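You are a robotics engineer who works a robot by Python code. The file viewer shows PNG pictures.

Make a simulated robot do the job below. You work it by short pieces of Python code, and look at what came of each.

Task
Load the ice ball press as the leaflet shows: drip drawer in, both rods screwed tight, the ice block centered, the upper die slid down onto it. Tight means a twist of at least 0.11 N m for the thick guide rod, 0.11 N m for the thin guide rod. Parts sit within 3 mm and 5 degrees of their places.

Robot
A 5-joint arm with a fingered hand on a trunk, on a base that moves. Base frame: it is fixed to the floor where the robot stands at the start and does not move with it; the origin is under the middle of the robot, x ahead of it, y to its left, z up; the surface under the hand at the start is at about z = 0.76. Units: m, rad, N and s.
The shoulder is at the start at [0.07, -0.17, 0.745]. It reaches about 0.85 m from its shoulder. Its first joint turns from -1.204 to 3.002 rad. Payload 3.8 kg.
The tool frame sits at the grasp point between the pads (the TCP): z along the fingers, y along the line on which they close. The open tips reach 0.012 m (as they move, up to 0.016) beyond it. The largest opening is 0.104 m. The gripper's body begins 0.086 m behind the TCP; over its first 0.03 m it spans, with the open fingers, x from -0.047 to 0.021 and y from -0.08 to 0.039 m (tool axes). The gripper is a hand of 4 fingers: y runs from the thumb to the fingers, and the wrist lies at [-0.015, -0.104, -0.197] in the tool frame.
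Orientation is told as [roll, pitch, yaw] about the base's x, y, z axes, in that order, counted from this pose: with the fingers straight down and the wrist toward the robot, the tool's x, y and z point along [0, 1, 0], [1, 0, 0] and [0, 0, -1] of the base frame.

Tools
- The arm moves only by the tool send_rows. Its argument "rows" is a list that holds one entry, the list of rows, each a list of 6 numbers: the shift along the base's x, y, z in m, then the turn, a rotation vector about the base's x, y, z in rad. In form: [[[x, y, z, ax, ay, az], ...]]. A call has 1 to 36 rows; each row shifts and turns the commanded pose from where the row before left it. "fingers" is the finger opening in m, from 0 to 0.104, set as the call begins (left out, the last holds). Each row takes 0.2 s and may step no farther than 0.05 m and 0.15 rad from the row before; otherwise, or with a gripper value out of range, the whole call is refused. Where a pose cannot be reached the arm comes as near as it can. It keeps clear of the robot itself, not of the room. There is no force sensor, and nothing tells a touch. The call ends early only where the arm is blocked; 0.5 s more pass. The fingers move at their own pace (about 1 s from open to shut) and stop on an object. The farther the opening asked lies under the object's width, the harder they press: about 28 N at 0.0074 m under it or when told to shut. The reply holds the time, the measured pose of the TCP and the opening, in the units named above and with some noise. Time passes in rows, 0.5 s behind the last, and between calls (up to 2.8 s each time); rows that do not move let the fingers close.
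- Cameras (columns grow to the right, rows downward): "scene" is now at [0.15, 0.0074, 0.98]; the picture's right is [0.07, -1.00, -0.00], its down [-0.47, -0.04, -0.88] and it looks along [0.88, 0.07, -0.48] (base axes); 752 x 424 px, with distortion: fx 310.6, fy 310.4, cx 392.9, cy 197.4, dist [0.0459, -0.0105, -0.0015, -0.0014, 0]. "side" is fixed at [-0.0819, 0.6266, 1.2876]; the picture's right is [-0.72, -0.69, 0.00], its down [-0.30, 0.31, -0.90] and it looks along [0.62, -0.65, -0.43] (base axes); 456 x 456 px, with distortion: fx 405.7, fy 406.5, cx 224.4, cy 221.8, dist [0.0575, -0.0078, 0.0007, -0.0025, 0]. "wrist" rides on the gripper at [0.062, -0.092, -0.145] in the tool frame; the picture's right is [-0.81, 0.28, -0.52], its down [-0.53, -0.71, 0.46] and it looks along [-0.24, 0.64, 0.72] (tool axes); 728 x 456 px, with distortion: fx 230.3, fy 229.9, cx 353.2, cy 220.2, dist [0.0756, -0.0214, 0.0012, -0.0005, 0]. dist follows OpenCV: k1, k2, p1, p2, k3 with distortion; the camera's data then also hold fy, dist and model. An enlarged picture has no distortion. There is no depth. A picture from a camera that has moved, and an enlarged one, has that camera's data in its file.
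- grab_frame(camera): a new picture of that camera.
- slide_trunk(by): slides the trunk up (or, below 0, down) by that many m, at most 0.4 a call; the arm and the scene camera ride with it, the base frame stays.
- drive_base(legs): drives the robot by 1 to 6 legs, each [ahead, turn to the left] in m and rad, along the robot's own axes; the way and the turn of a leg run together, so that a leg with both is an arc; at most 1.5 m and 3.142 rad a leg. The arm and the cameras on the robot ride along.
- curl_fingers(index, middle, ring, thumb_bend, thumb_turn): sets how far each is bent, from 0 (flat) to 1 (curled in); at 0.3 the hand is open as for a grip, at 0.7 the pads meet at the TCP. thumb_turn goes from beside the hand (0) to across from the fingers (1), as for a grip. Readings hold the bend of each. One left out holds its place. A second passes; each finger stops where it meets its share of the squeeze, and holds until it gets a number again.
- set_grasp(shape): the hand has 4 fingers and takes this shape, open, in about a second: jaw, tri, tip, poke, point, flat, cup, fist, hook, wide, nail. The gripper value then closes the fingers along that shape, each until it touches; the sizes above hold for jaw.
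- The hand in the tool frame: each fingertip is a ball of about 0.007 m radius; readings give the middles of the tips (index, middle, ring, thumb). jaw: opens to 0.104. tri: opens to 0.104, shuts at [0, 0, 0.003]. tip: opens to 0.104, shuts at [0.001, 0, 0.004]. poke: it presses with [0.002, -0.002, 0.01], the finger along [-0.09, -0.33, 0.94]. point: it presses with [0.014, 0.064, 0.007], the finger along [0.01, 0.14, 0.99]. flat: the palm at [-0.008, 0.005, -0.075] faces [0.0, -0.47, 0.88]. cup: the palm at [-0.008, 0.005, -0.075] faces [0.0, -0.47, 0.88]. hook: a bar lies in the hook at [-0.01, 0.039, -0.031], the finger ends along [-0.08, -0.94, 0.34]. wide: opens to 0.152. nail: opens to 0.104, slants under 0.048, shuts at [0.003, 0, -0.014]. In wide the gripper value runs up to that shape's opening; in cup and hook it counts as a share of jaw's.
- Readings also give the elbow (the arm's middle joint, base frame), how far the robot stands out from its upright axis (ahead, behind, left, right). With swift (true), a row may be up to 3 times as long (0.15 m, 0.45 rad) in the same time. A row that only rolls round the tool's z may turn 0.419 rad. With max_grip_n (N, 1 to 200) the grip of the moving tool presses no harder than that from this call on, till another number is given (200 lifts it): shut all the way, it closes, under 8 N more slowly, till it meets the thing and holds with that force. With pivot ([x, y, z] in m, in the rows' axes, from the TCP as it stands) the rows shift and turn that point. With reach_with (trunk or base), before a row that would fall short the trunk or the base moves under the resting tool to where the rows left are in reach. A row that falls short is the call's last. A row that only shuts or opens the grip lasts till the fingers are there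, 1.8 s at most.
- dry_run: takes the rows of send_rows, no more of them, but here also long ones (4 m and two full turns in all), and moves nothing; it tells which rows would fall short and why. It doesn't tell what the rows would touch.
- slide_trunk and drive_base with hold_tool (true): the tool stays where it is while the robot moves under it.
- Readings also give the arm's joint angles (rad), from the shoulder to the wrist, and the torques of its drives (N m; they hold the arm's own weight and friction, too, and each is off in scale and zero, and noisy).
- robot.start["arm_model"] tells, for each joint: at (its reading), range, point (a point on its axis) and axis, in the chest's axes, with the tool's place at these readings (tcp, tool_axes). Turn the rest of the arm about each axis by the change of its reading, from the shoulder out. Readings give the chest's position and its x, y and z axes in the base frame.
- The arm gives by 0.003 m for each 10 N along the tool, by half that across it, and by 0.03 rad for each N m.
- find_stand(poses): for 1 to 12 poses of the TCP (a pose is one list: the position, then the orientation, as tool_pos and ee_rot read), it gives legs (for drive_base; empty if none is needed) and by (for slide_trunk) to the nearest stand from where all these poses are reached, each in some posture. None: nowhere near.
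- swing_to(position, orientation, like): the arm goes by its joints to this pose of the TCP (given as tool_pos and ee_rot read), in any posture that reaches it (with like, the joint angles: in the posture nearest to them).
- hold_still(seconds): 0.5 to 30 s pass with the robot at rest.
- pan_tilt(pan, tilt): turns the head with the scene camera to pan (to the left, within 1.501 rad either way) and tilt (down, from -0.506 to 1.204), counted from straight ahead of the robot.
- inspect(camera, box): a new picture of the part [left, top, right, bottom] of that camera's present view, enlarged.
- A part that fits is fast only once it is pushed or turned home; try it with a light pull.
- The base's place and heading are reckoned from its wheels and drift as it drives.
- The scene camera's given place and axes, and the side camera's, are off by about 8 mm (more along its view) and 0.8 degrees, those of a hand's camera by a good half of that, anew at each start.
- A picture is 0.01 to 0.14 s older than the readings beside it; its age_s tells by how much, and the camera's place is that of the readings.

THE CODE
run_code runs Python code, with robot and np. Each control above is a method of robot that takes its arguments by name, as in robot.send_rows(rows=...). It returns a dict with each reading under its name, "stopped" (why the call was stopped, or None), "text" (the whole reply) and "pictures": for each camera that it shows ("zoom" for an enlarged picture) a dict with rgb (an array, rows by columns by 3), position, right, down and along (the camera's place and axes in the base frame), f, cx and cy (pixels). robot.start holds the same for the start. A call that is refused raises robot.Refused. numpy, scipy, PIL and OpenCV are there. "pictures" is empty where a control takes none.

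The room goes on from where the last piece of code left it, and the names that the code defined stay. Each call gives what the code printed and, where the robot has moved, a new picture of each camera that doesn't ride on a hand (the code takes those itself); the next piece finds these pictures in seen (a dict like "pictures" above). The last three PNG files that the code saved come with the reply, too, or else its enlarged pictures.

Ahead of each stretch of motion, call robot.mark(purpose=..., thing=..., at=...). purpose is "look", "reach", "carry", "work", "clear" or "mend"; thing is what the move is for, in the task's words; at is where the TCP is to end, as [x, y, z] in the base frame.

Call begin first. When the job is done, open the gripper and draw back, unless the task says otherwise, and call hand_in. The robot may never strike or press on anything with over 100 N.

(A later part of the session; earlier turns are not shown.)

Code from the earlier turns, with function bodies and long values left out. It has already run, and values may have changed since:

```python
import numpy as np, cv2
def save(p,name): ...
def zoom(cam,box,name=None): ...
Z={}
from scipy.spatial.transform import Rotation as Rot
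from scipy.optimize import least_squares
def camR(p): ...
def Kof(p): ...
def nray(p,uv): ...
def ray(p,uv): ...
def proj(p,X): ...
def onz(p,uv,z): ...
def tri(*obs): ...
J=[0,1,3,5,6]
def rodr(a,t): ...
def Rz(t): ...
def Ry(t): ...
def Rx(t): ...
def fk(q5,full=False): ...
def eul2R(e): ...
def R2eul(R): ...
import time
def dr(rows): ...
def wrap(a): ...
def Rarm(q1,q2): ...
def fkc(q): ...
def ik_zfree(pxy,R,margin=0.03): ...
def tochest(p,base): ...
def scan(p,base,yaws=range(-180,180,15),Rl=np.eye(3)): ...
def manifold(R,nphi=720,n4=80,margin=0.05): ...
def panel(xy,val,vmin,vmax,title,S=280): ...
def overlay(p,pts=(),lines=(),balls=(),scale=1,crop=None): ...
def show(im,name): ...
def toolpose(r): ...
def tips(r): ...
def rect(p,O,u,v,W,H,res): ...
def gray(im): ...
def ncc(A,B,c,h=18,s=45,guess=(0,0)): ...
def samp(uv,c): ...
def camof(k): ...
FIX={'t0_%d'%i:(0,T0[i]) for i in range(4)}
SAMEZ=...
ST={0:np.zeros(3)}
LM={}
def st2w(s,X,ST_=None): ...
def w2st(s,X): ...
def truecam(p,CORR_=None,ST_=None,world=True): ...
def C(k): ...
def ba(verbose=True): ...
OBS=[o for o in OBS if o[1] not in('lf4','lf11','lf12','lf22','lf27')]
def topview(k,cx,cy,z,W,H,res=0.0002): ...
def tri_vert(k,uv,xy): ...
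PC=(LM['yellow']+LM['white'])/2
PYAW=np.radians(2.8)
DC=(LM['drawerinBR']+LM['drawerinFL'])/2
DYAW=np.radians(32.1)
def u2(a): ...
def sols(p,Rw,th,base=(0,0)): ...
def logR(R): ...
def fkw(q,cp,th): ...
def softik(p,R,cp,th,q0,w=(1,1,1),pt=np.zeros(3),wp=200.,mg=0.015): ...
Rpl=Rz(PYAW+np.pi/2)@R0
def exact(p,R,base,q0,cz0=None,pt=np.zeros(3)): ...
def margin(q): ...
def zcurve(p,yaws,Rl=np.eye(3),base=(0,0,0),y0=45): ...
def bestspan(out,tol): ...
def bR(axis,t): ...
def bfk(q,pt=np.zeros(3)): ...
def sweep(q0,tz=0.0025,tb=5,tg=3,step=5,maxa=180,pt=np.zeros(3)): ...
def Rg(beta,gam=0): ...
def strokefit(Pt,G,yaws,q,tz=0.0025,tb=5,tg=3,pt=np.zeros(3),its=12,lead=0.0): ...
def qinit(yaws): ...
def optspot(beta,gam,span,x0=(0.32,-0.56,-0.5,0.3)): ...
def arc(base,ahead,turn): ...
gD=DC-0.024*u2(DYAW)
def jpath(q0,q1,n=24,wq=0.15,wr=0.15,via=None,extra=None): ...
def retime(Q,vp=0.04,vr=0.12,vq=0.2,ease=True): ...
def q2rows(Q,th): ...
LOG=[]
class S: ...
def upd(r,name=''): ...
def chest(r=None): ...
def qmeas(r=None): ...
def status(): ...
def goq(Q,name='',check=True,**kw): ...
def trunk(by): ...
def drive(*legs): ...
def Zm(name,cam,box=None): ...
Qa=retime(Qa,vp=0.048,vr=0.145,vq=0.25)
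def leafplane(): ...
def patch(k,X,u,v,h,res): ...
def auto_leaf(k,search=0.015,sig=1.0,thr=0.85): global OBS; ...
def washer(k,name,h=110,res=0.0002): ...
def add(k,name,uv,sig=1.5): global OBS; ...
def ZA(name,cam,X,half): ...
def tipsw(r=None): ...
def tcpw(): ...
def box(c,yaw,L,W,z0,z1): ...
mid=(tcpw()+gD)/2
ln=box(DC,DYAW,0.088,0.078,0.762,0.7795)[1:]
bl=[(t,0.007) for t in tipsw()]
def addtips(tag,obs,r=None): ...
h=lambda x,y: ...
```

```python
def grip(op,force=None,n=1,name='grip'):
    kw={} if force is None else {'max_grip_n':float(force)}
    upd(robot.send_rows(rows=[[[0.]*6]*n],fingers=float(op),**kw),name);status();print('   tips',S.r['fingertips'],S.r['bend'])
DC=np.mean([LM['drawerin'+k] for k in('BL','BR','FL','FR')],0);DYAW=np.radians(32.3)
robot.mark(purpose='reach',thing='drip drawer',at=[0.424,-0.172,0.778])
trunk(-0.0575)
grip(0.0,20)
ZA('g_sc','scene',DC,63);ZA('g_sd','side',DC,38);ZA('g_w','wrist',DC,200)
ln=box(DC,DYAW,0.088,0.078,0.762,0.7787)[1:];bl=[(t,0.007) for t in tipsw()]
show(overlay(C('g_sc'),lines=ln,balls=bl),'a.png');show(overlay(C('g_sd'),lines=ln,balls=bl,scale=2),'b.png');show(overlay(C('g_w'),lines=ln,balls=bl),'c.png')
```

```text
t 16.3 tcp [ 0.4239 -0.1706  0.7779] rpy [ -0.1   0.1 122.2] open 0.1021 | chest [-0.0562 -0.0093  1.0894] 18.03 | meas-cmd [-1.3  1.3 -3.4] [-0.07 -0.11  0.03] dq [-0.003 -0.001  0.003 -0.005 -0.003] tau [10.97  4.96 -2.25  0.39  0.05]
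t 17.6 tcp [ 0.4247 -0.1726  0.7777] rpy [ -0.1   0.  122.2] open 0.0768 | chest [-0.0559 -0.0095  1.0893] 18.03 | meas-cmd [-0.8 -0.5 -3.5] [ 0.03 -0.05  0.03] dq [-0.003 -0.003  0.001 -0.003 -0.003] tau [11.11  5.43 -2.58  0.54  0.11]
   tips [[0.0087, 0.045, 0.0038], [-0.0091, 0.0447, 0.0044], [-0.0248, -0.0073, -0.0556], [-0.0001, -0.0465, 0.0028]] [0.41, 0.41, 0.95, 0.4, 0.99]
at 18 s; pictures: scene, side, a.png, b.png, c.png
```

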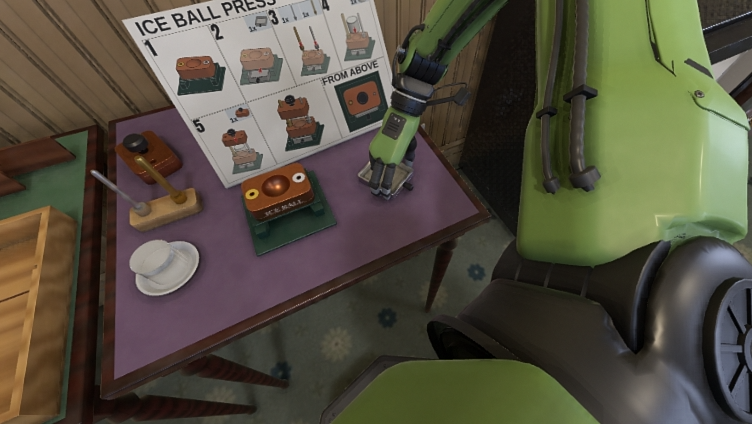

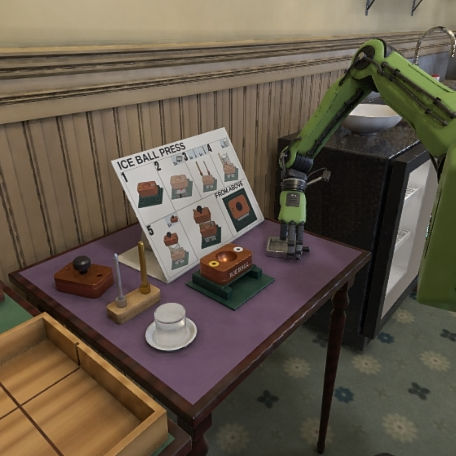

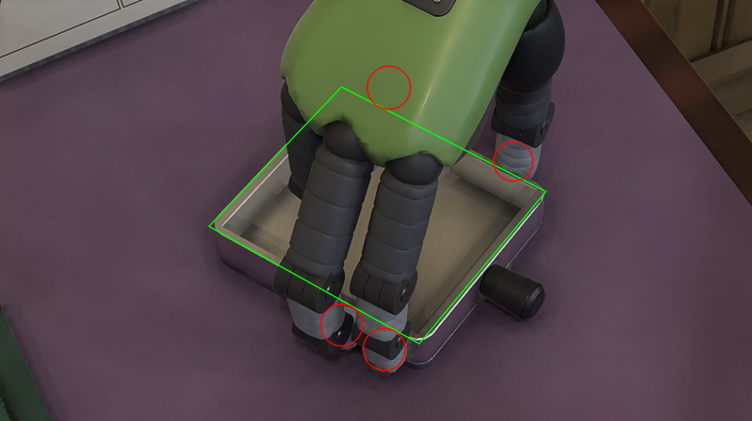

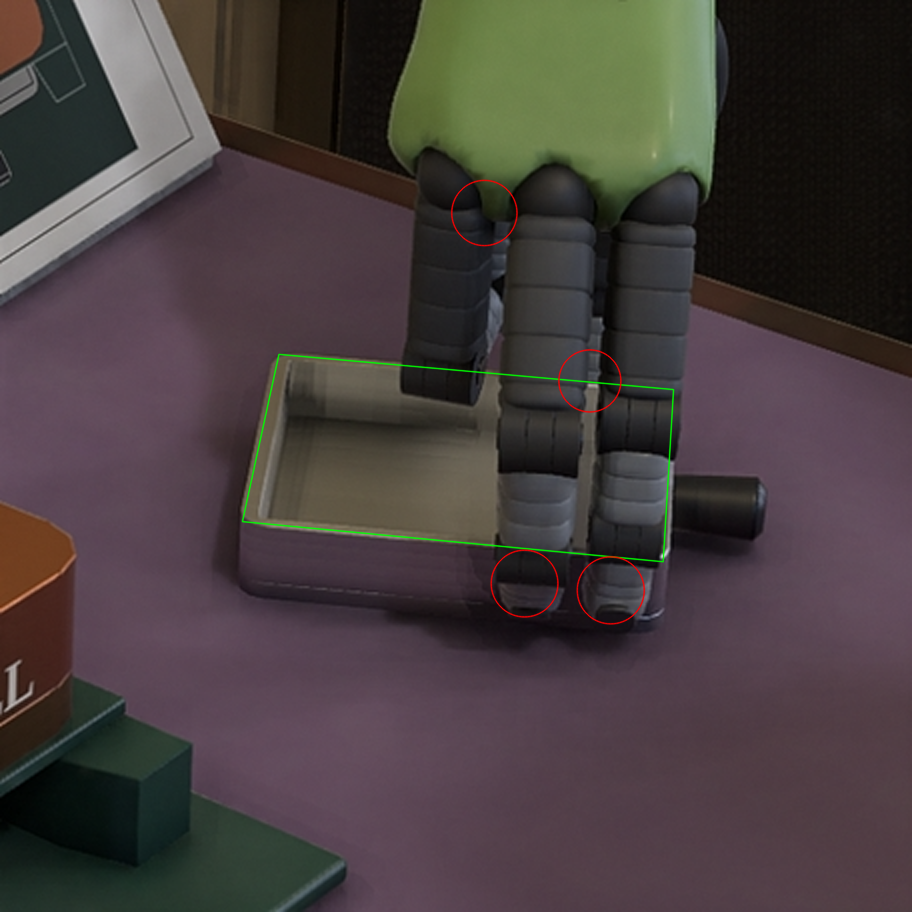

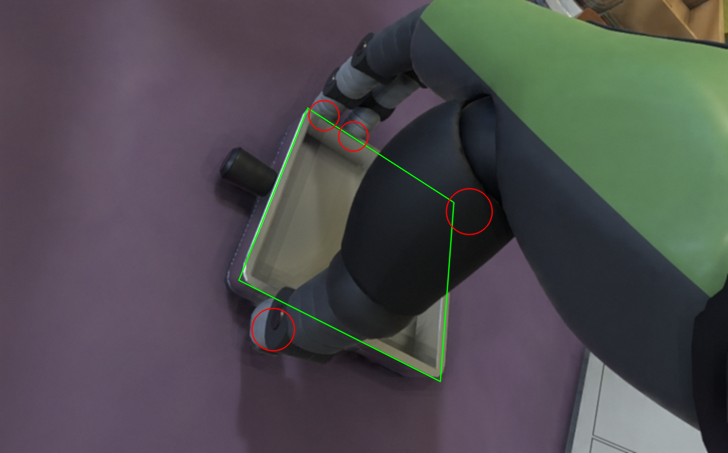

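```python
S.cz=0.7454+0.4-0.0575
def trunk(by):
    upd(robot.slide_trunk(by=float(by)),'trunk');S.cz+=by;status()
def cpose():
    """mean chest place at this stand, with the commanded height"""
    L=[]
    for n,r in LOG[::-1]:
        L.append(np.r_[r['chest position'][:2],chest(r)[1]])
        if n=='drive':break
    m=np.mean(L,0);return np.array([m[0],m[1],S.cz]),m[2]
def status():
    cp,th=cpose();p,R=toolpose(S.r);P,Q,_,_=fkw(S.q,cp,th)
    print('t %.1f tcp'%S.r['clock'],p,'rpy',np.degrees(S.r['ee_rot']).round(1),'open',S.r['opening'],'| cz %.4f (%.4f) th %.2f'%(S.cz,S.r['chest position'][2],np.degrees(th)),'| meas-cmd',((p-P)*1000).round(1),np.degrees(logR(R@Q.T)).round(2),'dq',(qmeas()-S.q).round(3),'tau',np.array(S.r['joint torques'])[J])
PC=(LM['yellow']+LM['white'])/2
cp,_=cpose()
for th in (42,44,46):
    q=np.array([-0.9,2.0,2.3,-0.2,1.2]);zs=[]
    for s in (-0.126,-0.11,-0.095,-0.078):
        g=PC+s*u2(PYAW);g[2]=0.7835;q,cz,e=exact(w2st(1,g),Rpl,(cp[0],cp[1],np.radians(th)),q);zs.append(cz)
    print(th,round(zs[0],3),((np.array(zs)-zs[0])*1000).round(1),q.round(2))
robot.mark(purpose='carry',thing='drip drawer',at=[0.38,0.043,0.783])
trunk(0.10)
drive((0,np.radians(26)))
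ZA('c_sc','scene',tcpw(),70);ZA('c_sd','side',tcpw()-[0,0,0.03],50);ZA('c_w','wrist',tcpw(),200)
show(Z['c_sc']['rgb'],'a.png');show(overlay(C('c_sd'),scale=2),'b.png');show(overlay(C('c_w'),scale=2),'c.png')
```

```text
42 1.139 [0.  1.6 1.9 0.9] [-0.88  2.    2.22 -0.11  1.29]
44 1.155 [0.  1.9 2.5 2. ] [-0.92  1.93  2.2  -0.12  1.24]
46 1.17 [0.  2.1 2.9 2.8] [-0.95  1.87  2.17 -0.13  1.2 ]
t 19.3 tcp [ 0.4251 -0.1726  0.8764] rpy [  0.1  -0.1 122.2] open 0.0738 | cz 1.1879 (1.1876) th 18.03 | meas-cmd [-0.3 -0.2 -3.4] [0.04 0.16 0.08] dq [-0.004 -0.003  0.001 -0.001 -0.003] tau [12.15  6.05 -2.93  0.66  0.14]
t 21.2 tcp [0.448  0.0594 0.8777] rpy [  0.2   0.  148.6] open 0.0737 | cz 1.1879 (1.1876) th 44.49 | meas-cmd [-0.2 -1.8 -2.1] [-0.15  0.09 -0.02] dq [-0.003 -0.001 -0.001 -0.001 -0.003] tau [11.86  5.34 -2.77  0.52  0.06]
at 21 s; pictures: scene, side, a.png, b.png, c.png
```

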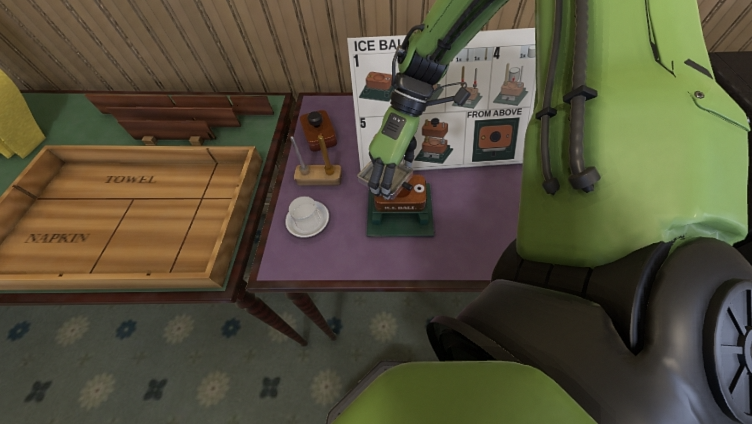

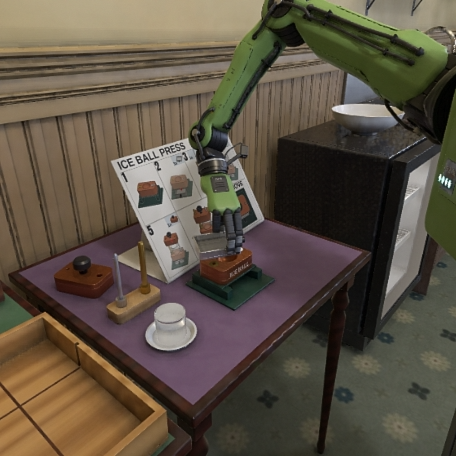

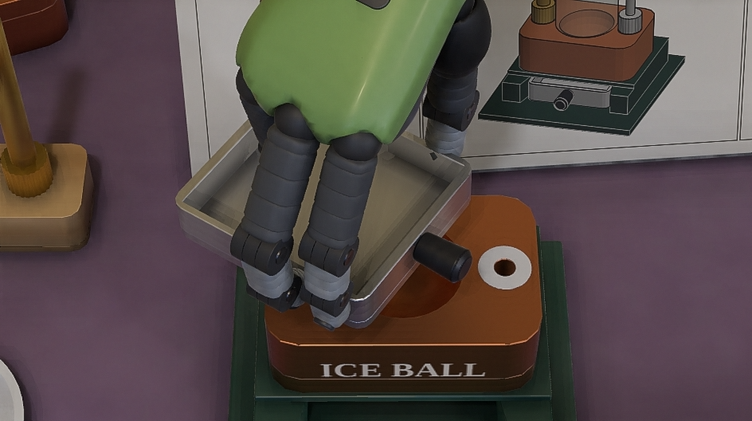

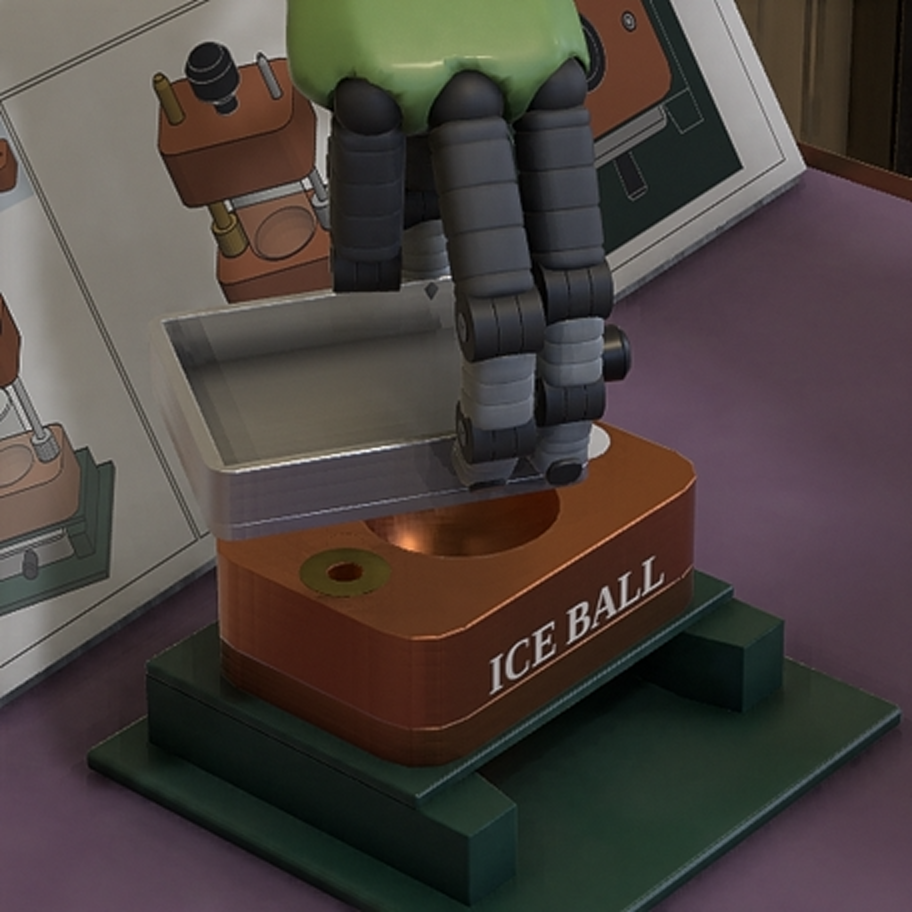

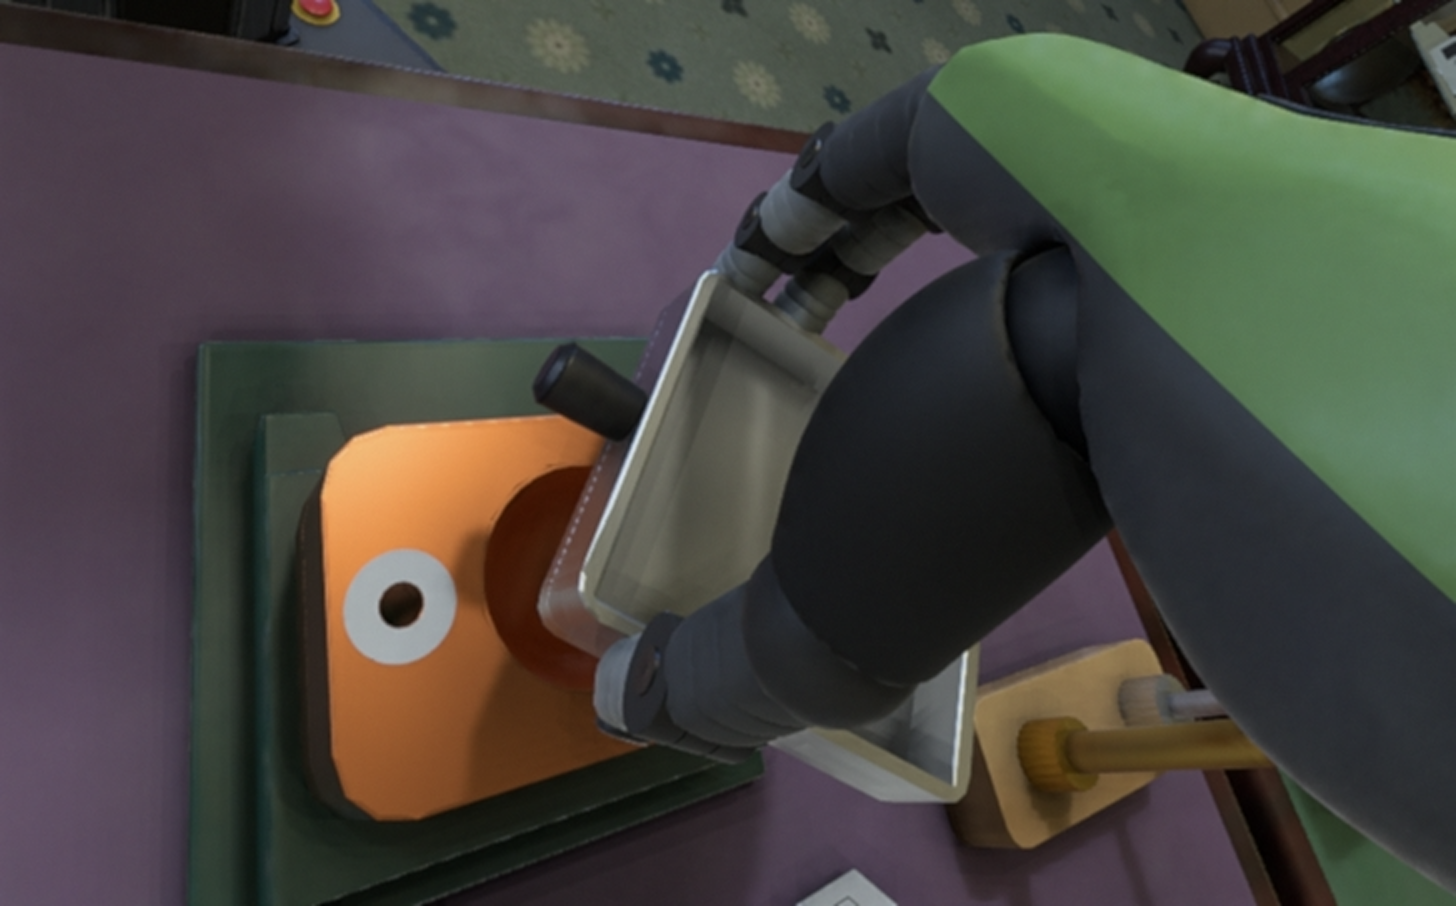

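```python
ZA('c_leaf','scene',LM['lf9']*0.4+LM['lf17']*0.6+[0,0,0.04],130);auto_leaf('c_leaf')
add('c_sc','white',washer('c_sc','white'),0.7);add('c_w','white',washer('c_w','white'),2)
ba()
print(S.r['fingertips'],S.r['bend'])
DM={'BL':(0.0405,0.0366,0),'BR':(0.0405,-0.0366,0),'FL':(-0.0405,0.0366,0),'FR':(-0.0405,-0.0366,0),'knob':(-0.0635,0,-0.0087)}
def fitpose(obs,model,t0,R0_):
    cams={k:C(k) for k,_,_ in obs}
    def f(v):
        R=Rot.from_rotvec(v[3:]).as_matrix()@R0_
        return np.concatenate([proj(cams[k],v[:3]+R@np.array(model[n]))[0]-np.array(uv) for k,n,uv in obs])
    s=least_squares(f,np.r_[t0,0,0,0],x_scale=[.001]*3+[.01]*3);print('res',s.fun.round(1));return s.x[:3],Rot.from_rotvec(s.x[3:]).as_matrix()@R0_
def toolw(r=None):
    p,R=toolpose(r or S.r);return st2w(S.stand,p),Rz(ST[S.stand][2])@R
t,R=fitpose([('c_w','FL',h(712,285)),('c_w','FR',h(594,594)),('c_w','BR',h(953,787)),('c_sd','BL',h(228,467)),('c_sd','BR',h(166,322)),('c_sc','BL',(184,204)),('c_sc','FL',(358,298)),('c_sc','FR',(463,166))],DM,tcpw()+0.025*u2(1.02),Rz(1.02))
print(t,np.degrees(Rot.from_matrix(R).as_euler('xyz')))
p,Rt=toolw();DH=(Rt.T@(t-p),Rt.T@R);print(DH)
def dlines(t,R): return [[t+R@np.array([a*0.044,b*0.039,z]) for a,b in((1,1),(1,-1),(-1,-1),(-1,1),(1,1))] for z in(0,-0.017)]
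print('tips in drawer frame',(tipsw()-t)@R)
show(overlay(C('c_sc'),lines=dlines(t,R),balls=[(x,0.007) for x in tipsw()],scale=2),'a.png');show(overlay(C('c_sd'),lines=dlines(t,R),scale=2),'b.png')
```

```text
c_leaf leaflet matches 12
c_sc white dia 21.8 22.0 off mm [-2.9  0.4]
c_w white dia 21.8 22.0 off mm [-3.  2.]
rms 0.6271237511402716
bad [('whand', 't0_3', array([  3.1, -11.9])), ('d_sc', 'drawerinFL', array([-3.1,  0.2]))]
scene [-0.006  -0.0012  0.0035  0.0062 -0.0101  0.0026] [0.0007 0.0008 0.0003 0.0013 0.0013 0.0004]
side [ 0.005  -0.0036  0.0003 -0.0026 -0.0006  0.0023] [0.0023 0.0018 0.0013 0.0017 0.0022 0.0012]
wrist [ 0.0013 -0.0037  0.0084  0.0094 -0.0004  0.0002] [0.0007 0.0008 0.0007 0.003  0.0031 0.0016]
{0: array([0., 0., 0.]), 1: array([ 0.0009,  0.0005, -0.0032]), 2: array([ 0.0014, -0.0005, -0.0074])}
[[0.0096, 0.0446, 0.0042], [-0.0093, 0.0437, 0.0043], [-0.0251, -0.0046, -0.0647], [0.0, -0.0453, 0.0024]] [0.41, 0.41, 1.0, 0.43, 0.99]
res [ 1.1 -0.2  1.4  2.8 -1.  -0.5  1.6  0.8  1.5 -2.3 -0.2  0.3 -1.6 -0.2  0.9  1.4]
[0.4616 0.0768 0.8768] [-1.1977  1.5646 58.3822]
(array([-0.0243,  0.0013,  0.0009]), array([[-0.9997,  0.0047, -0.0242],
       [ 0.0042,  0.9998,  0.021 ],
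       [ 0.0243,  0.0209, -0.9995]]))
tips in drawer frame [[-0.0336  0.0436 -0.0032]
 [-0.0147  0.0426 -0.0029]
 [-0.0008 -0.0072  0.0654]
 [-0.0244 -0.0464 -0.0031]]
at 21 s; pictures: a.png, b.png
```

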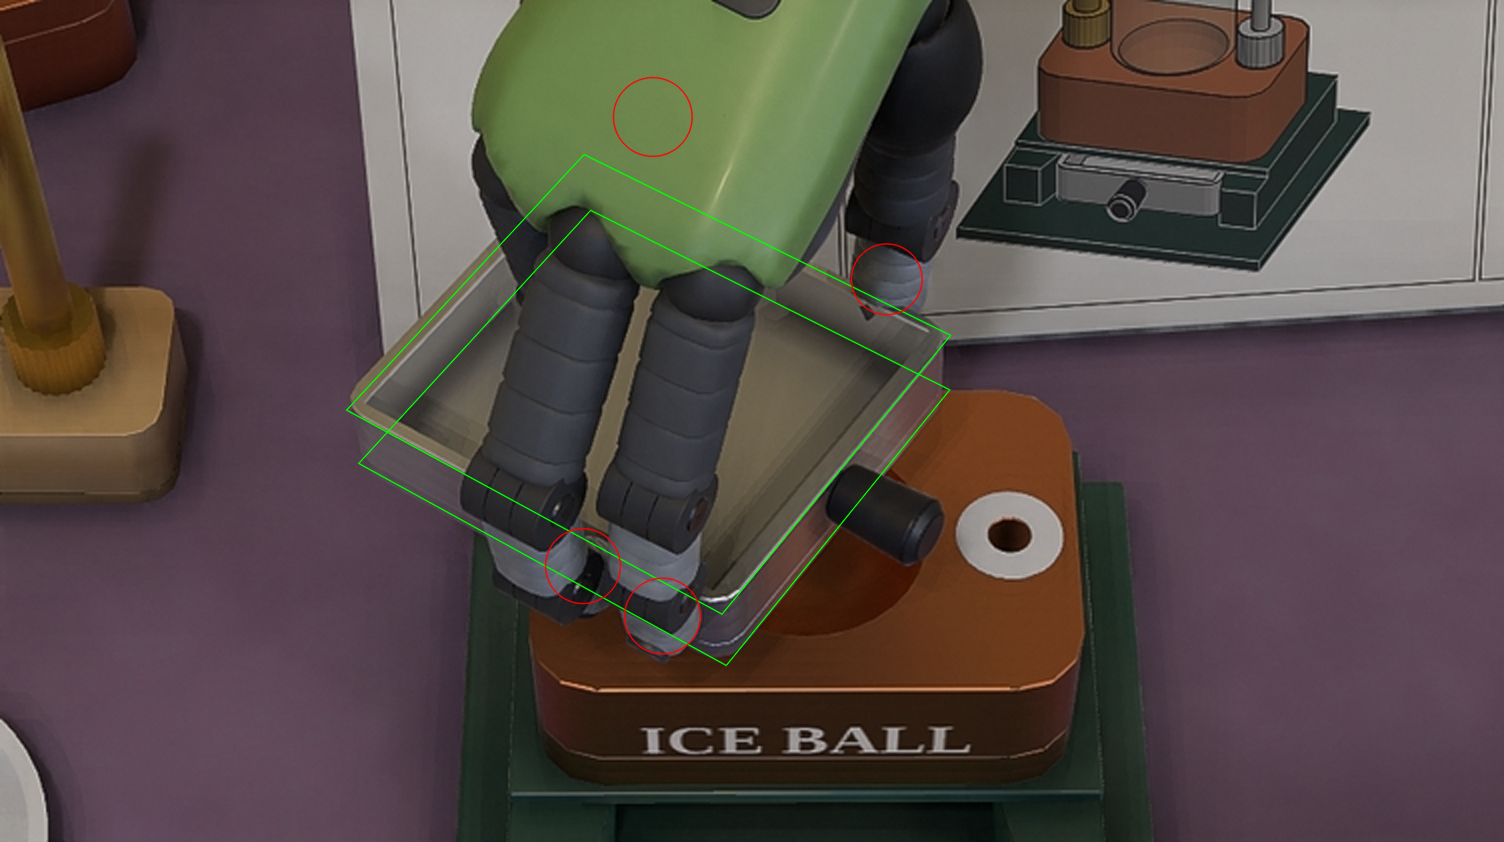

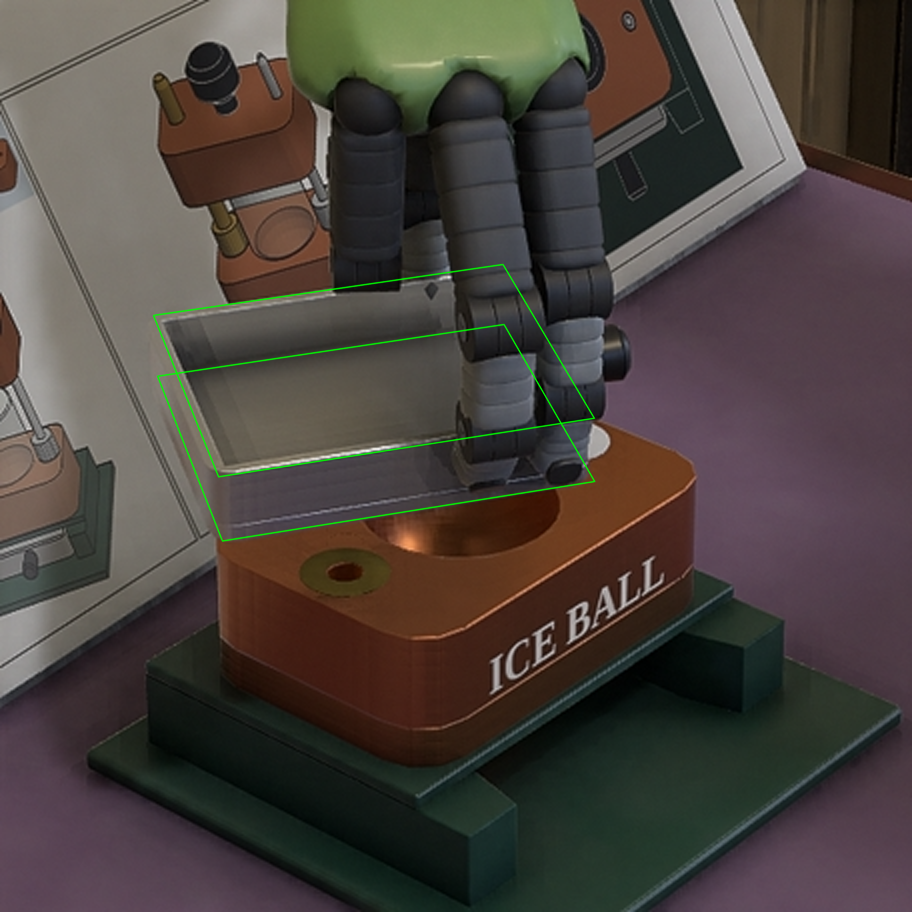

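```python
PC=(LM['yellow']+LM['white'])/2;dv=LM['yellow']-LM['white'];print(np.degrees(np.arctan2(-dv[0],dv[1])),PC)
for a,b in(('plateFL','plateFR'),('plateBL','plateBR'),('roofFL','roofFR'),('railLtopinner','railRtopinner')):
    dv=LM[a]-LM[b];print(a,np.degrees(np.arctan2(-dv[0],dv[1])),((LM[a]+LM[b])/2-PC)@Rz(PYAW))
PYAW=np.radians(2.9)
def sag(n=3):
    cp,th=cpose();P=fkw(S.q,cp,th)[0];return np.array(S.r['tool_pos'])-P
SAG=np.array([-0.0005,-0.0005,-0.0025])
def base_now():
    cp,th=cpose();return (cp[0],cp[1],th)
def solve_w(pw,Rw,q0,pt=np.zeros(3)):
    """world pose -> joints and the chest height it needs (sag allowed for)"""
    q,cz,e=exact(w2st(S.stand,pw)-SAG,Rz(-ST[S.stand][2])@Rw,base_now(),q0,pt=pt);assert e<1e-6,e;return q,cz
def obj2tool(t,R,H): Rt=R@H[1].T;return t-Rt@H[0],Rt
def worldP(P,R,cz=None):
    cp,th=cpose();v=ST[S.stand];Rb=Rz(th+v[2]);c=st2w(S.stand,cp+SAG)
    if cz is not None:c[2]+=cz-S.cz
    return P@Rb.T+c,Rb@R
def boxdist(X,c,yaw,half):
    d=np.abs((X-c)@Rz(yaw))-half;return np.linalg.norm(np.maximum(d,0),axis=-1)+np.minimum(d.max(-1),0)
def dpose(s,z=0.7842,pitch=0.4): 
    t=PC+s*u2(PYAW);t[2]=z;return t,Rz(PYAW)@Ry(np.radians(pitch))
q=np.array([-0.92,1.93,2.2,-0.12,1.24])
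for s in(-0.10,-0.085,-0.07,-0.054):
    q,cz=solve_w(*obj2tool(*dpose(s),DH),q);print(s,q.round(3),cz)
qh,czh=solve_w(*obj2tool(*dpose(-0.10),DH),q)
dpts=np.array([[a,b,-0.017] for a in(-0.044,0,0.044) for b in(-0.039,0,0.039)])@DH[1].T+DH[0]
dpts=np.vstack([dpts,[[0,0.045,0.008],[0,-0.045,0.008]]])
def clr(P,R):
    Pw,Rw=worldP(P,R);X=Pw[:,None]+np.einsum('nij,kj->nki',Rw,dpts)
    return boxdist(X,PC-[0,0,0.03],PYAW,np.array([0.035,0.056,0.03])),Rw
def ex(Q,P,R,E,W):
    d,Rw=clr(P,R);return np.r_[3*np.maximum(0,0.018-d).ravel(),0.03*Rw[:,:2,2].ravel()]
Qb=retime(jpath(S.q,qh,n=14,wq=0.08,extra=ex),vp=0.03,vr=0.11);P,R,_,_,_=bfk(Qb);d,Rw=clr(P,R)
for p,dd,r_ in zip(worldP(P,R)[0],d,Rw):print(p,round(dd.min(),4),np.degrees(R2eul(r_)).round(1))
```

```text
2.7638539327066853 [0.4603 0.0463 0.8265]
plateFL 3.0760935564957785 [-0.0842 -0.0005 -0.0622]
plateBL 3.077886520772103 [ 0.0598 -0.0003 -0.0622]
roofFL 2.905400108591001 [-0.0392 -0.0005 -0.0371]
railLtopinner 2.8580464313056604 [-0.0554 -0.0006 -0.041 ]
-0.1 [-0.949  1.823  2.345 -0.285  1.121] 1.1641247566059507
-0.085 [-0.939  1.84   2.297 -0.234  1.141] 1.1656800564621572
-0.07 [-0.929  1.858  2.249 -0.184  1.161] 1.1661993007322928
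-0.054 [-0.918  1.877  2.199 -0.131  1.183] 1.1656530124806714
[0.4495 0.0569 0.8773] 0.0322 [ -0.    0.  148.2]
[0.4382 0.0596 0.8749] 0.0301 [ -0.2  -0.1 145.1]
[0.4157 0.0649 0.8702] 0.0261 [ -0.6  -0.3 138.9]
[0.3934 0.07   0.866 ] 0.0222 [ -0.9  -0.5 132.7]
[0.3713 0.0742 0.8626] 0.0191 [ -1.3  -0.7 126.6]
[0.3497 0.0771 0.8606] 0.0175 [ -1.8  -1.  120.4]
[0.3322 0.0728 0.8526] 0.0167 [ -1.3  -1.4 114.3]
[0.3306 0.064  0.8386] 0.0179 [ -0.9  -1.5 108.1]
[0.3329 0.0546 0.8258] 0.0185 [ -0.9  -1.4 101.9]
[0.3351 0.0443 0.814 ] 0.02 [-1.  -1.3 95.7]
[0.3363 0.0389 0.8084] 0.0211 [-1.  -1.2 92.7]
at 21 s; pictures: none, as the robot has not moved
```

```python
robot.mark(purpose='carry',thing='drip drawer',at=[0.382,0.044,0.785])
goq(Qb,'drawer to hover')
X=PC-0.08*u2(PYAW)-[0,0,0.035]
ZA('h_sc','scene',X,63);ZA('h_sd','side',X,42);ZA('h_w','wrist',X,220)
p,Rt=toolw();t,R=p+Rt@DH[0],Rt@DH[1];print(((t-PC)@Rz(PYAW)),t[2],np.degrees(Rot.from_matrix(R).as_euler('xyz')))
pp=[LM[n] for n in LM if n.startswith(('plateF','rail','roofF'))]
show(overlay(C('h_sc'),lines=dlines(t,R)[:1],pts=pp,scale=2),'a.png');show(overlay(C('h_sd'),lines=dlines(t,R)[:1],pts=pp,scale=2),'b.png');show(overlay(C('h_w'),lines=dlines(t,R)[:1],pts=pp,scale=2),'c.png')
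```

```text
t 23.6 tcp [0.3333 0.039  0.8073] rpy [-1.1 -1.1 93. ] open 0.0737 | cz 1.1879 (1.1875) th 44.48 | meas-cmd [-1.7 -3.4 -3.6] [-0.11 -0.16 -0.08] dq [-0.006 -0.01  -0.003 -0.001 -0.011] tau [5.49 6.13 1.42 0.38 0.17]
[-0.1014 -0.0028 -0.0195] 0.8069360157346481 [-0.1145  0.2422  2.8099]
at 24 s; pictures: scene, side, a.png, b.png, c.png
```

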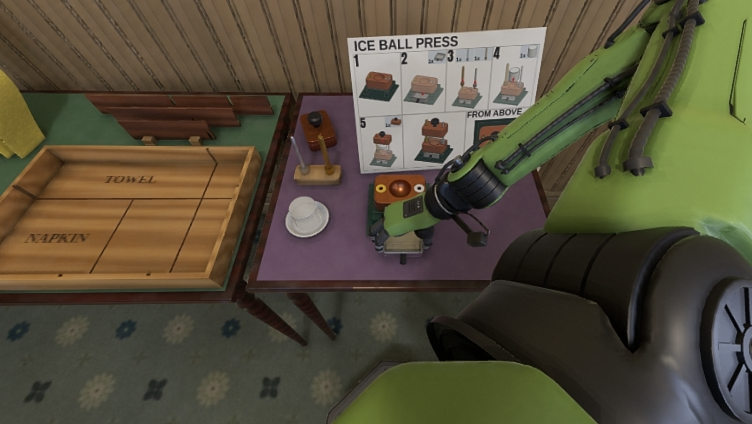

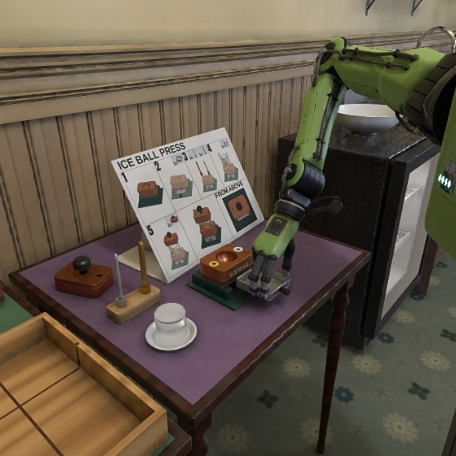

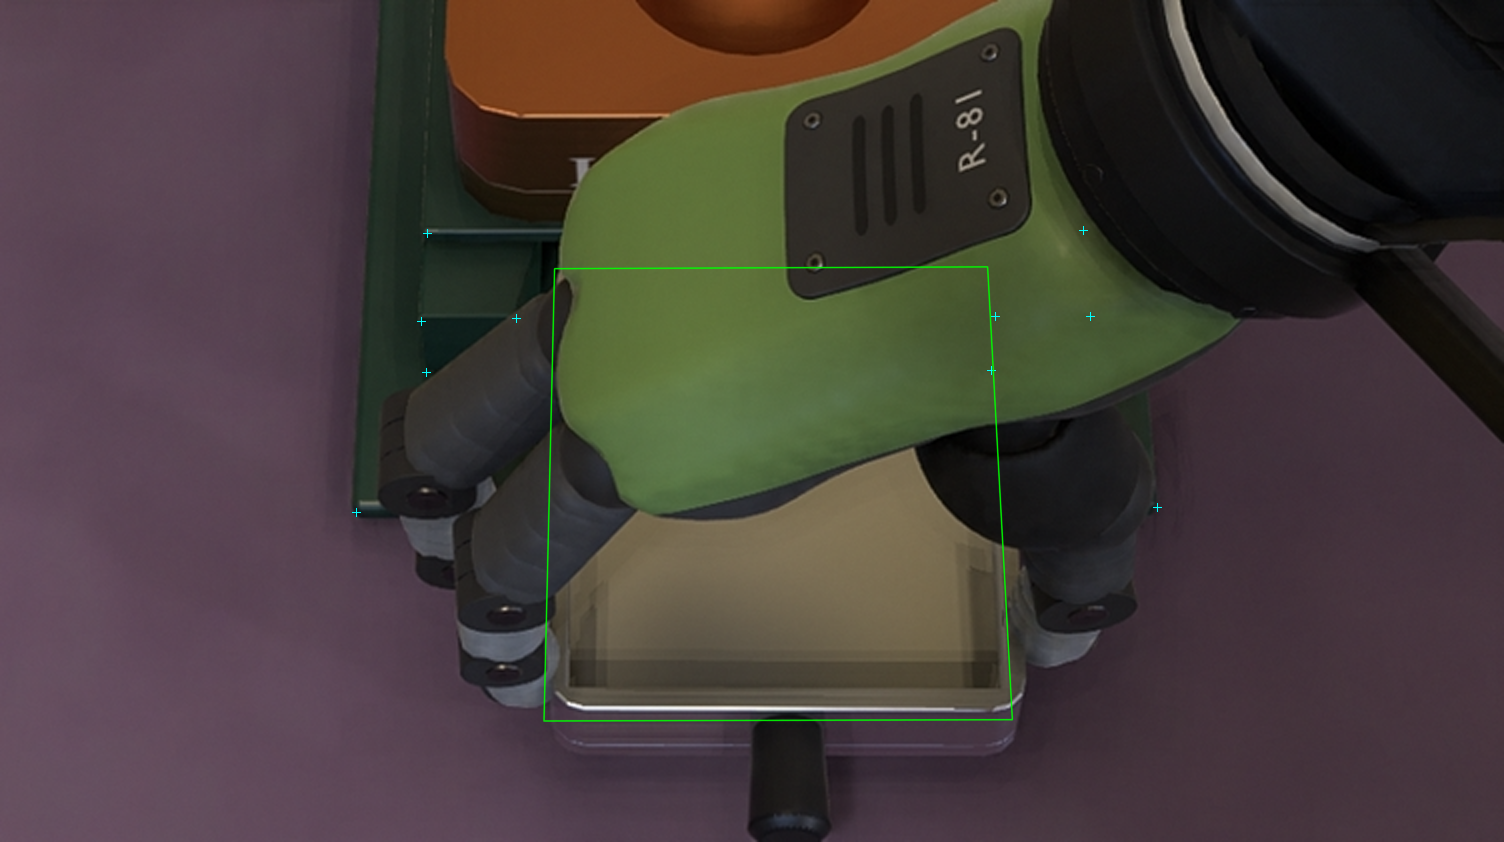

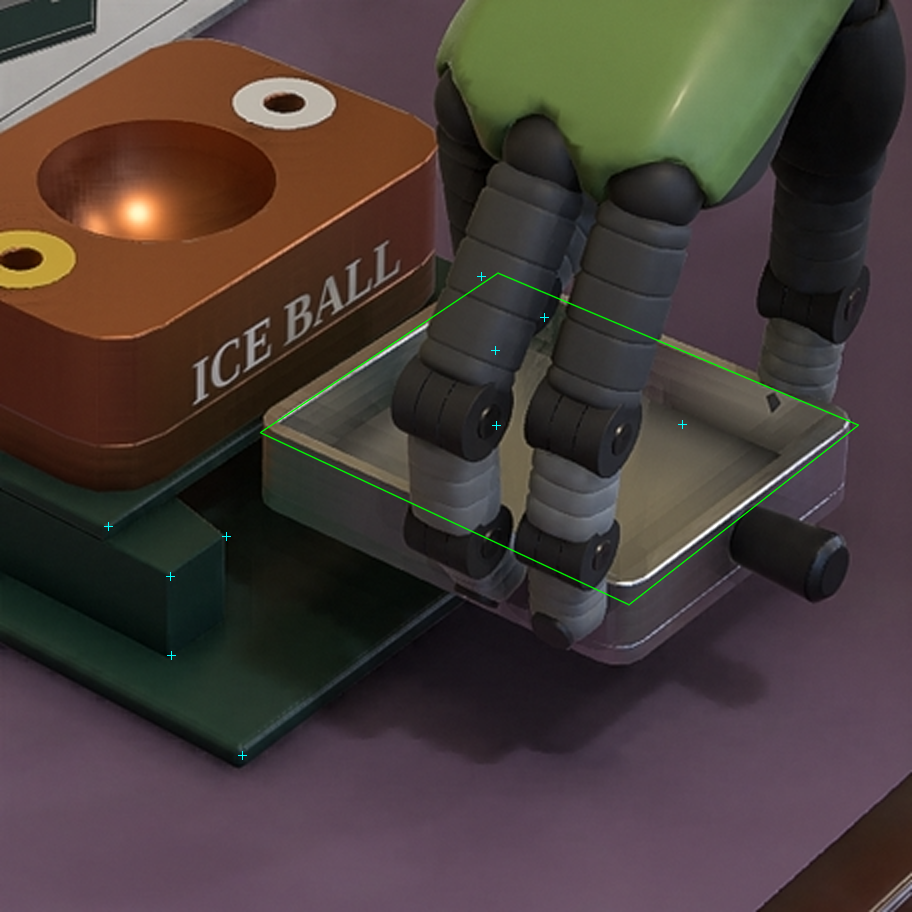

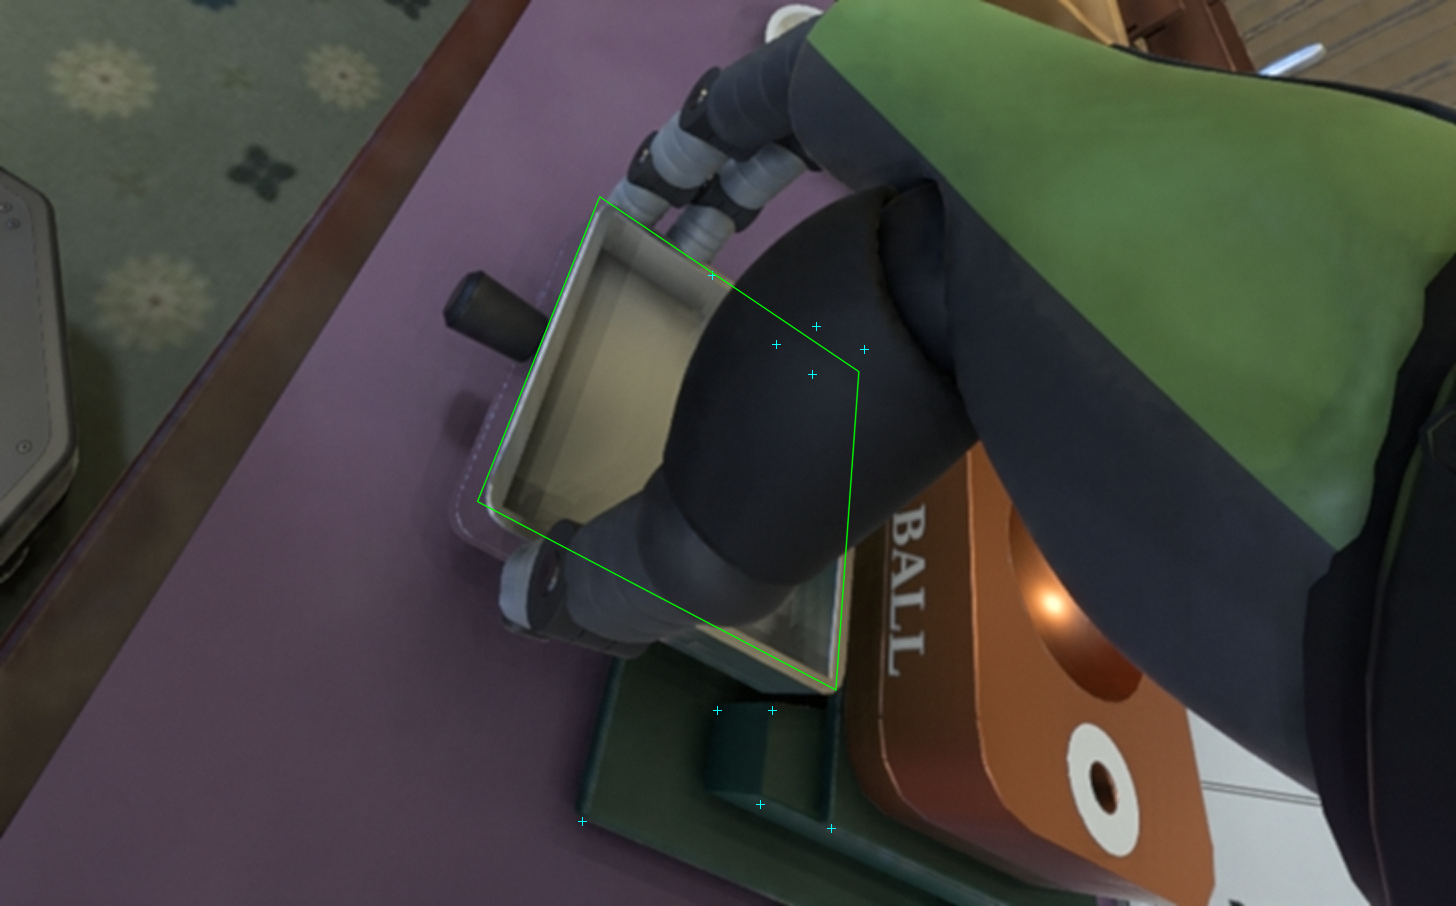

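```python
t,R=fitpose([('h_sc','FL',h(570,688)),('h_sc','FR',h(1000,688)),('h_sd','BL',h(281,421)),('h_sd','FL',h(622,580)),('h_sd','FR',h(835,418))],DM,t,R)
print(((t-PC)@Rz(PYAW)),t[2],np.degrees(Rot.from_matrix(R).as_euler('xyz')))
t2,R2=fitpose([('h_w','FL',h(611,210)),('h_w','FR',h(503,505)),('h_w','BR',h(829,677)),('h_sc','FL',h(570,688)),('h_sc','FR',h(1000,688)),('h_sd','BL',h(281,421)),('h_sd','FL',h(622,580)),('h_sd','FR',h(835,418))],DM,t,R)
print(((t2-PC)@Rz(PYAW)),t2[2],np.degrees(Rot.from_matrix(R2).as_euler('xyz')))
print(washer('h_w','white'))
for n,r in LOG:
    cp,th=chest(r);P,Q,_,_=fkw(qmeas(r),cp,th);p,Rt=toolpose(r);print(n,cp,round(th,4),((p-P)*1000).round(1),np.degrees(logR(Rt@Q.T)).round(2))
print(Z['h_w']['position'],toolpose(S.r)[0]+toolpose(S.r)[1]@np.array([0.062,-0.092,-0.145]))
for k in('wrist0','d_w','g_w','c_w','h_w'):
    r=Z[k].get('reading',robot.start);p,Rt=toolpose(r);print(k,Rt.T@(Z[k]['position']-p),Rt.T@Z[k]['along'])
```

```text
res [-1.5  1.2  2.4  1.2 -0.6 -0.  -1.1 -0.7 -1.  -0.5]
[-0.0999 -0.0041 -0.0186] 0.8078602045174677 [ 0.9581 -0.0266  3.1156]
res [ 1.4  1.5 -0.   0.6  0.4 -0.3 -2.3  1.6  1.7  1.7 -0.3  0.3 -0.5 -1.2 -0.6 -0.6]
[-0.1003 -0.0038 -0.0184] 0.8081099711664784 [1.1111 0.2261 3.1715]
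h_w white dia 22.2 23.1 off mm [-0.8  0.7]
[551.3406 393.1545]
trunk [0.001  0.0001 1.1432] 0.0 [-1.8 -1.   0.6] [0.03 0.02 0.09]
drive [-0.0561 -0.0091  1.1448] 0.315 [ 0.3  0.6 -0.9] [-0.   -0.04 -0.03]
tri [-0.056  -0.0109  1.1432] 0.3145 [-0.6  3.  -0.2] [-0.02 -0.05 -0.01]
to drawer [-0.056  -0.011   1.1432] 0.3147 [0.1 1.8 0.9] [-0.09 -0.04 -0.01]
head [-0.0559 -0.011   1.1432] 0.3147 [-1.2  0.6  0.1] [-0.04 -0.02  0.02]
trunk [-0.0562 -0.0093  1.0894] 0.3147 [-0.3  1.4 -1.7] [-0.03 -0.07 -0.01]
grip [-0.0559 -0.0095  1.0893] 0.3147 [-0.1  0.1 -1.8] [ 0.   -0.03  0.08]
trunk [-0.0555 -0.0079  1.1876] 0.3147 [ 0.6 -1.5 -1.3] [-0.01  0.02  0.09]
drive [-0.0552 -0.0077  1.1876] 0.7765 [-0.5 -1.2 -0.5] [-0.13  0.14 -0.06]
drawer to hover [-0.0554 -0.0074  1.1875] 0.776 [-1.3 -1.1 -0.7] [-0.02 -0.1   0.01]
[ 0.2731 -0.0593  0.9491] [ 0.2734 -0.059   0.9493]
wrist0 [ 0.0618 -0.0933 -0.1452] [-0.2427  0.6447  0.7249]
d_w [ 0.0616 -0.0912 -0.1447] [-0.2425  0.6459  0.7238]
g_w [ 0.0625 -0.0906 -0.1455] [-0.2429  0.6454  0.7241]
c_w [ 0.0643 -0.0911 -0.1445] [-0.2444  0.6458  0.7233]
h_w [ 0.0624 -0.0923 -0.1449] [-0.241   0.6453  0.725 ]
at 24 s; pictures: none, as the robot has not moved
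```

```python
KEY='fingertips at the last pose, as now bent (base frame)'
def cmdpose(n=8):
    A=[]
    for k in range(n):
        d=(k-(n-1)/2)*0.001/n;A.append(np.array(robot.dry_run(rows=[[[d,d,d,0,0,0]]])[KEY])-d)
    A=np.mean(A,0);F=np.array(S.r['fingertips']);R=Rot.align_vectors(A-A.mean(0),F-F.mean(0))[0].as_matrix()
    return A.mean(0)-R@F.mean(0),R
t0=time.time();pc,Rc=cmdpose();print(time.time()-t0,pc,np.degrees(R2eul(Rc)))
cp,th=cpose();P,Q,_,_=fkw(S.q,cp,th);print(P,np.degrees(R2eul(Q)),S.r['tool_pos'])
def thr(dirv,hi=0.02):
    lo=0
    for _ in range(8):
        m=(lo+hi)/2
        if 'every row' in dr([np.array(dirv)*m]):lo=m
        else:hi=m
    return lo
print('up',thr([0,0,1,0,0,0]),'down',thr([0,0,-1,0,0,0]))
```

```text
1.5108625888824463 [0.3344 0.0406 0.8084] [-1.5121 -1.4029 93.1975]
[0.335  0.0424 0.8109] [-0.9876 -1.2025 93.0632] [0.3333, 0.039, 0.8073]
up 0.005 down 0.0028125
at 24 s; pictures: scene, side
```

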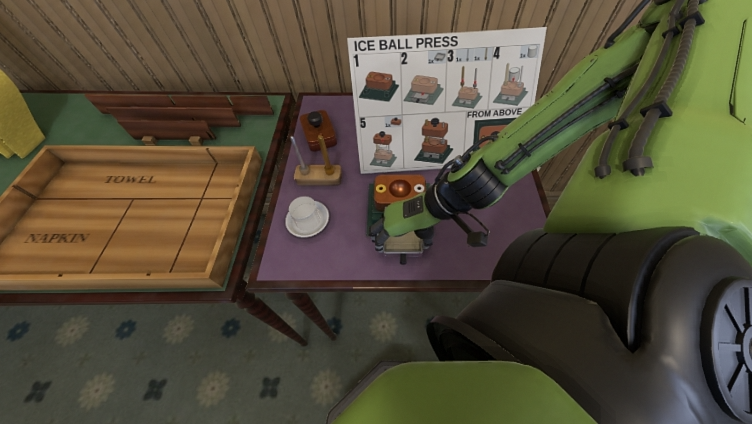

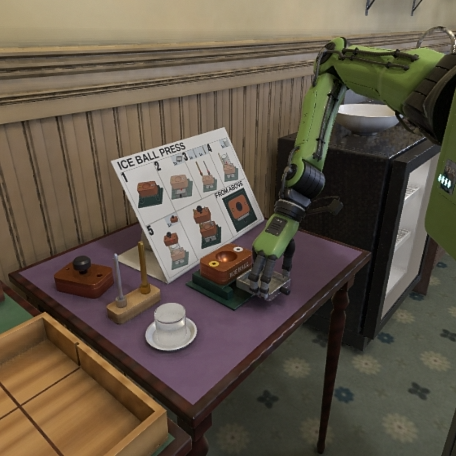

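```python
def sync(verbose=True):
    S.q=qmeas().copy();u,d=thr([0,0,1,0,0,0]),thr([0,0,-1,0,0,0]);S.off=(u-d)/2 if max(u,d)<0.0195 else 0.0
    if verbose:print('sync: up %.4f down %.4f'%(u,d))
S.off=0.0
def goq(Q,name='',check=True,**kw):
    assert np.abs(Q[0]-S.q).max()<1e-6
    rows=q2rows(Q,chest()[1]);k=min(3,len(rows));rows[:k,2]+=S.off/k
    for i in range(0,len(rows),36):
        part=rows[i:i+36]
        if check:
            t=dr(part)
            if 'every row' not in t: print(t);raise RuntimeError('dry run')
        r=upd(robot.send_rows(rows=[part.tolist()],**kw),name);S.off=0.0
        if r.get('stopped'): status();raise RuntimeError('stopped')
        S.q=Q[min(i+36,len(Q)-1)].copy()
    status()
trunk(-0.024)
ZA('h_sc','scene',X,63);ZA('h_sd','side',X-[0,0,0.01],38);ZA('h_w','wrist',PC+Rz(PYAW)@[-0.06,-0.04,-0.045],70)
t,R=t2-[0,0,0.024],R2
show(overlay(C('h_sc'),lines=dlines(t,R)[:1],pts=pp,scale=2),'a.png');show(overlay(C('h_sd'),lines=dlines(t,R),pts=pp,scale=3),'b.png');show(overlay(C('h_w')),'c.png')
```

```text
t 24.6 tcp [0.3342 0.0389 0.784 ] rpy [-1.2 -1.1 93.2] open 0.0734 | cz 1.1639 (1.1616) th 44.47 | meas-cmd [-0.7 -3.5 -2.9] [-0.04 -0.22  0.1 ] dq [-0.004 -0.004 -0.001 -0.003 -0.009] tau [4.55 5.58 1.22 0.44 0.07]
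at 25 s; pictures: scene, side, a.png, b.png, c.png
```

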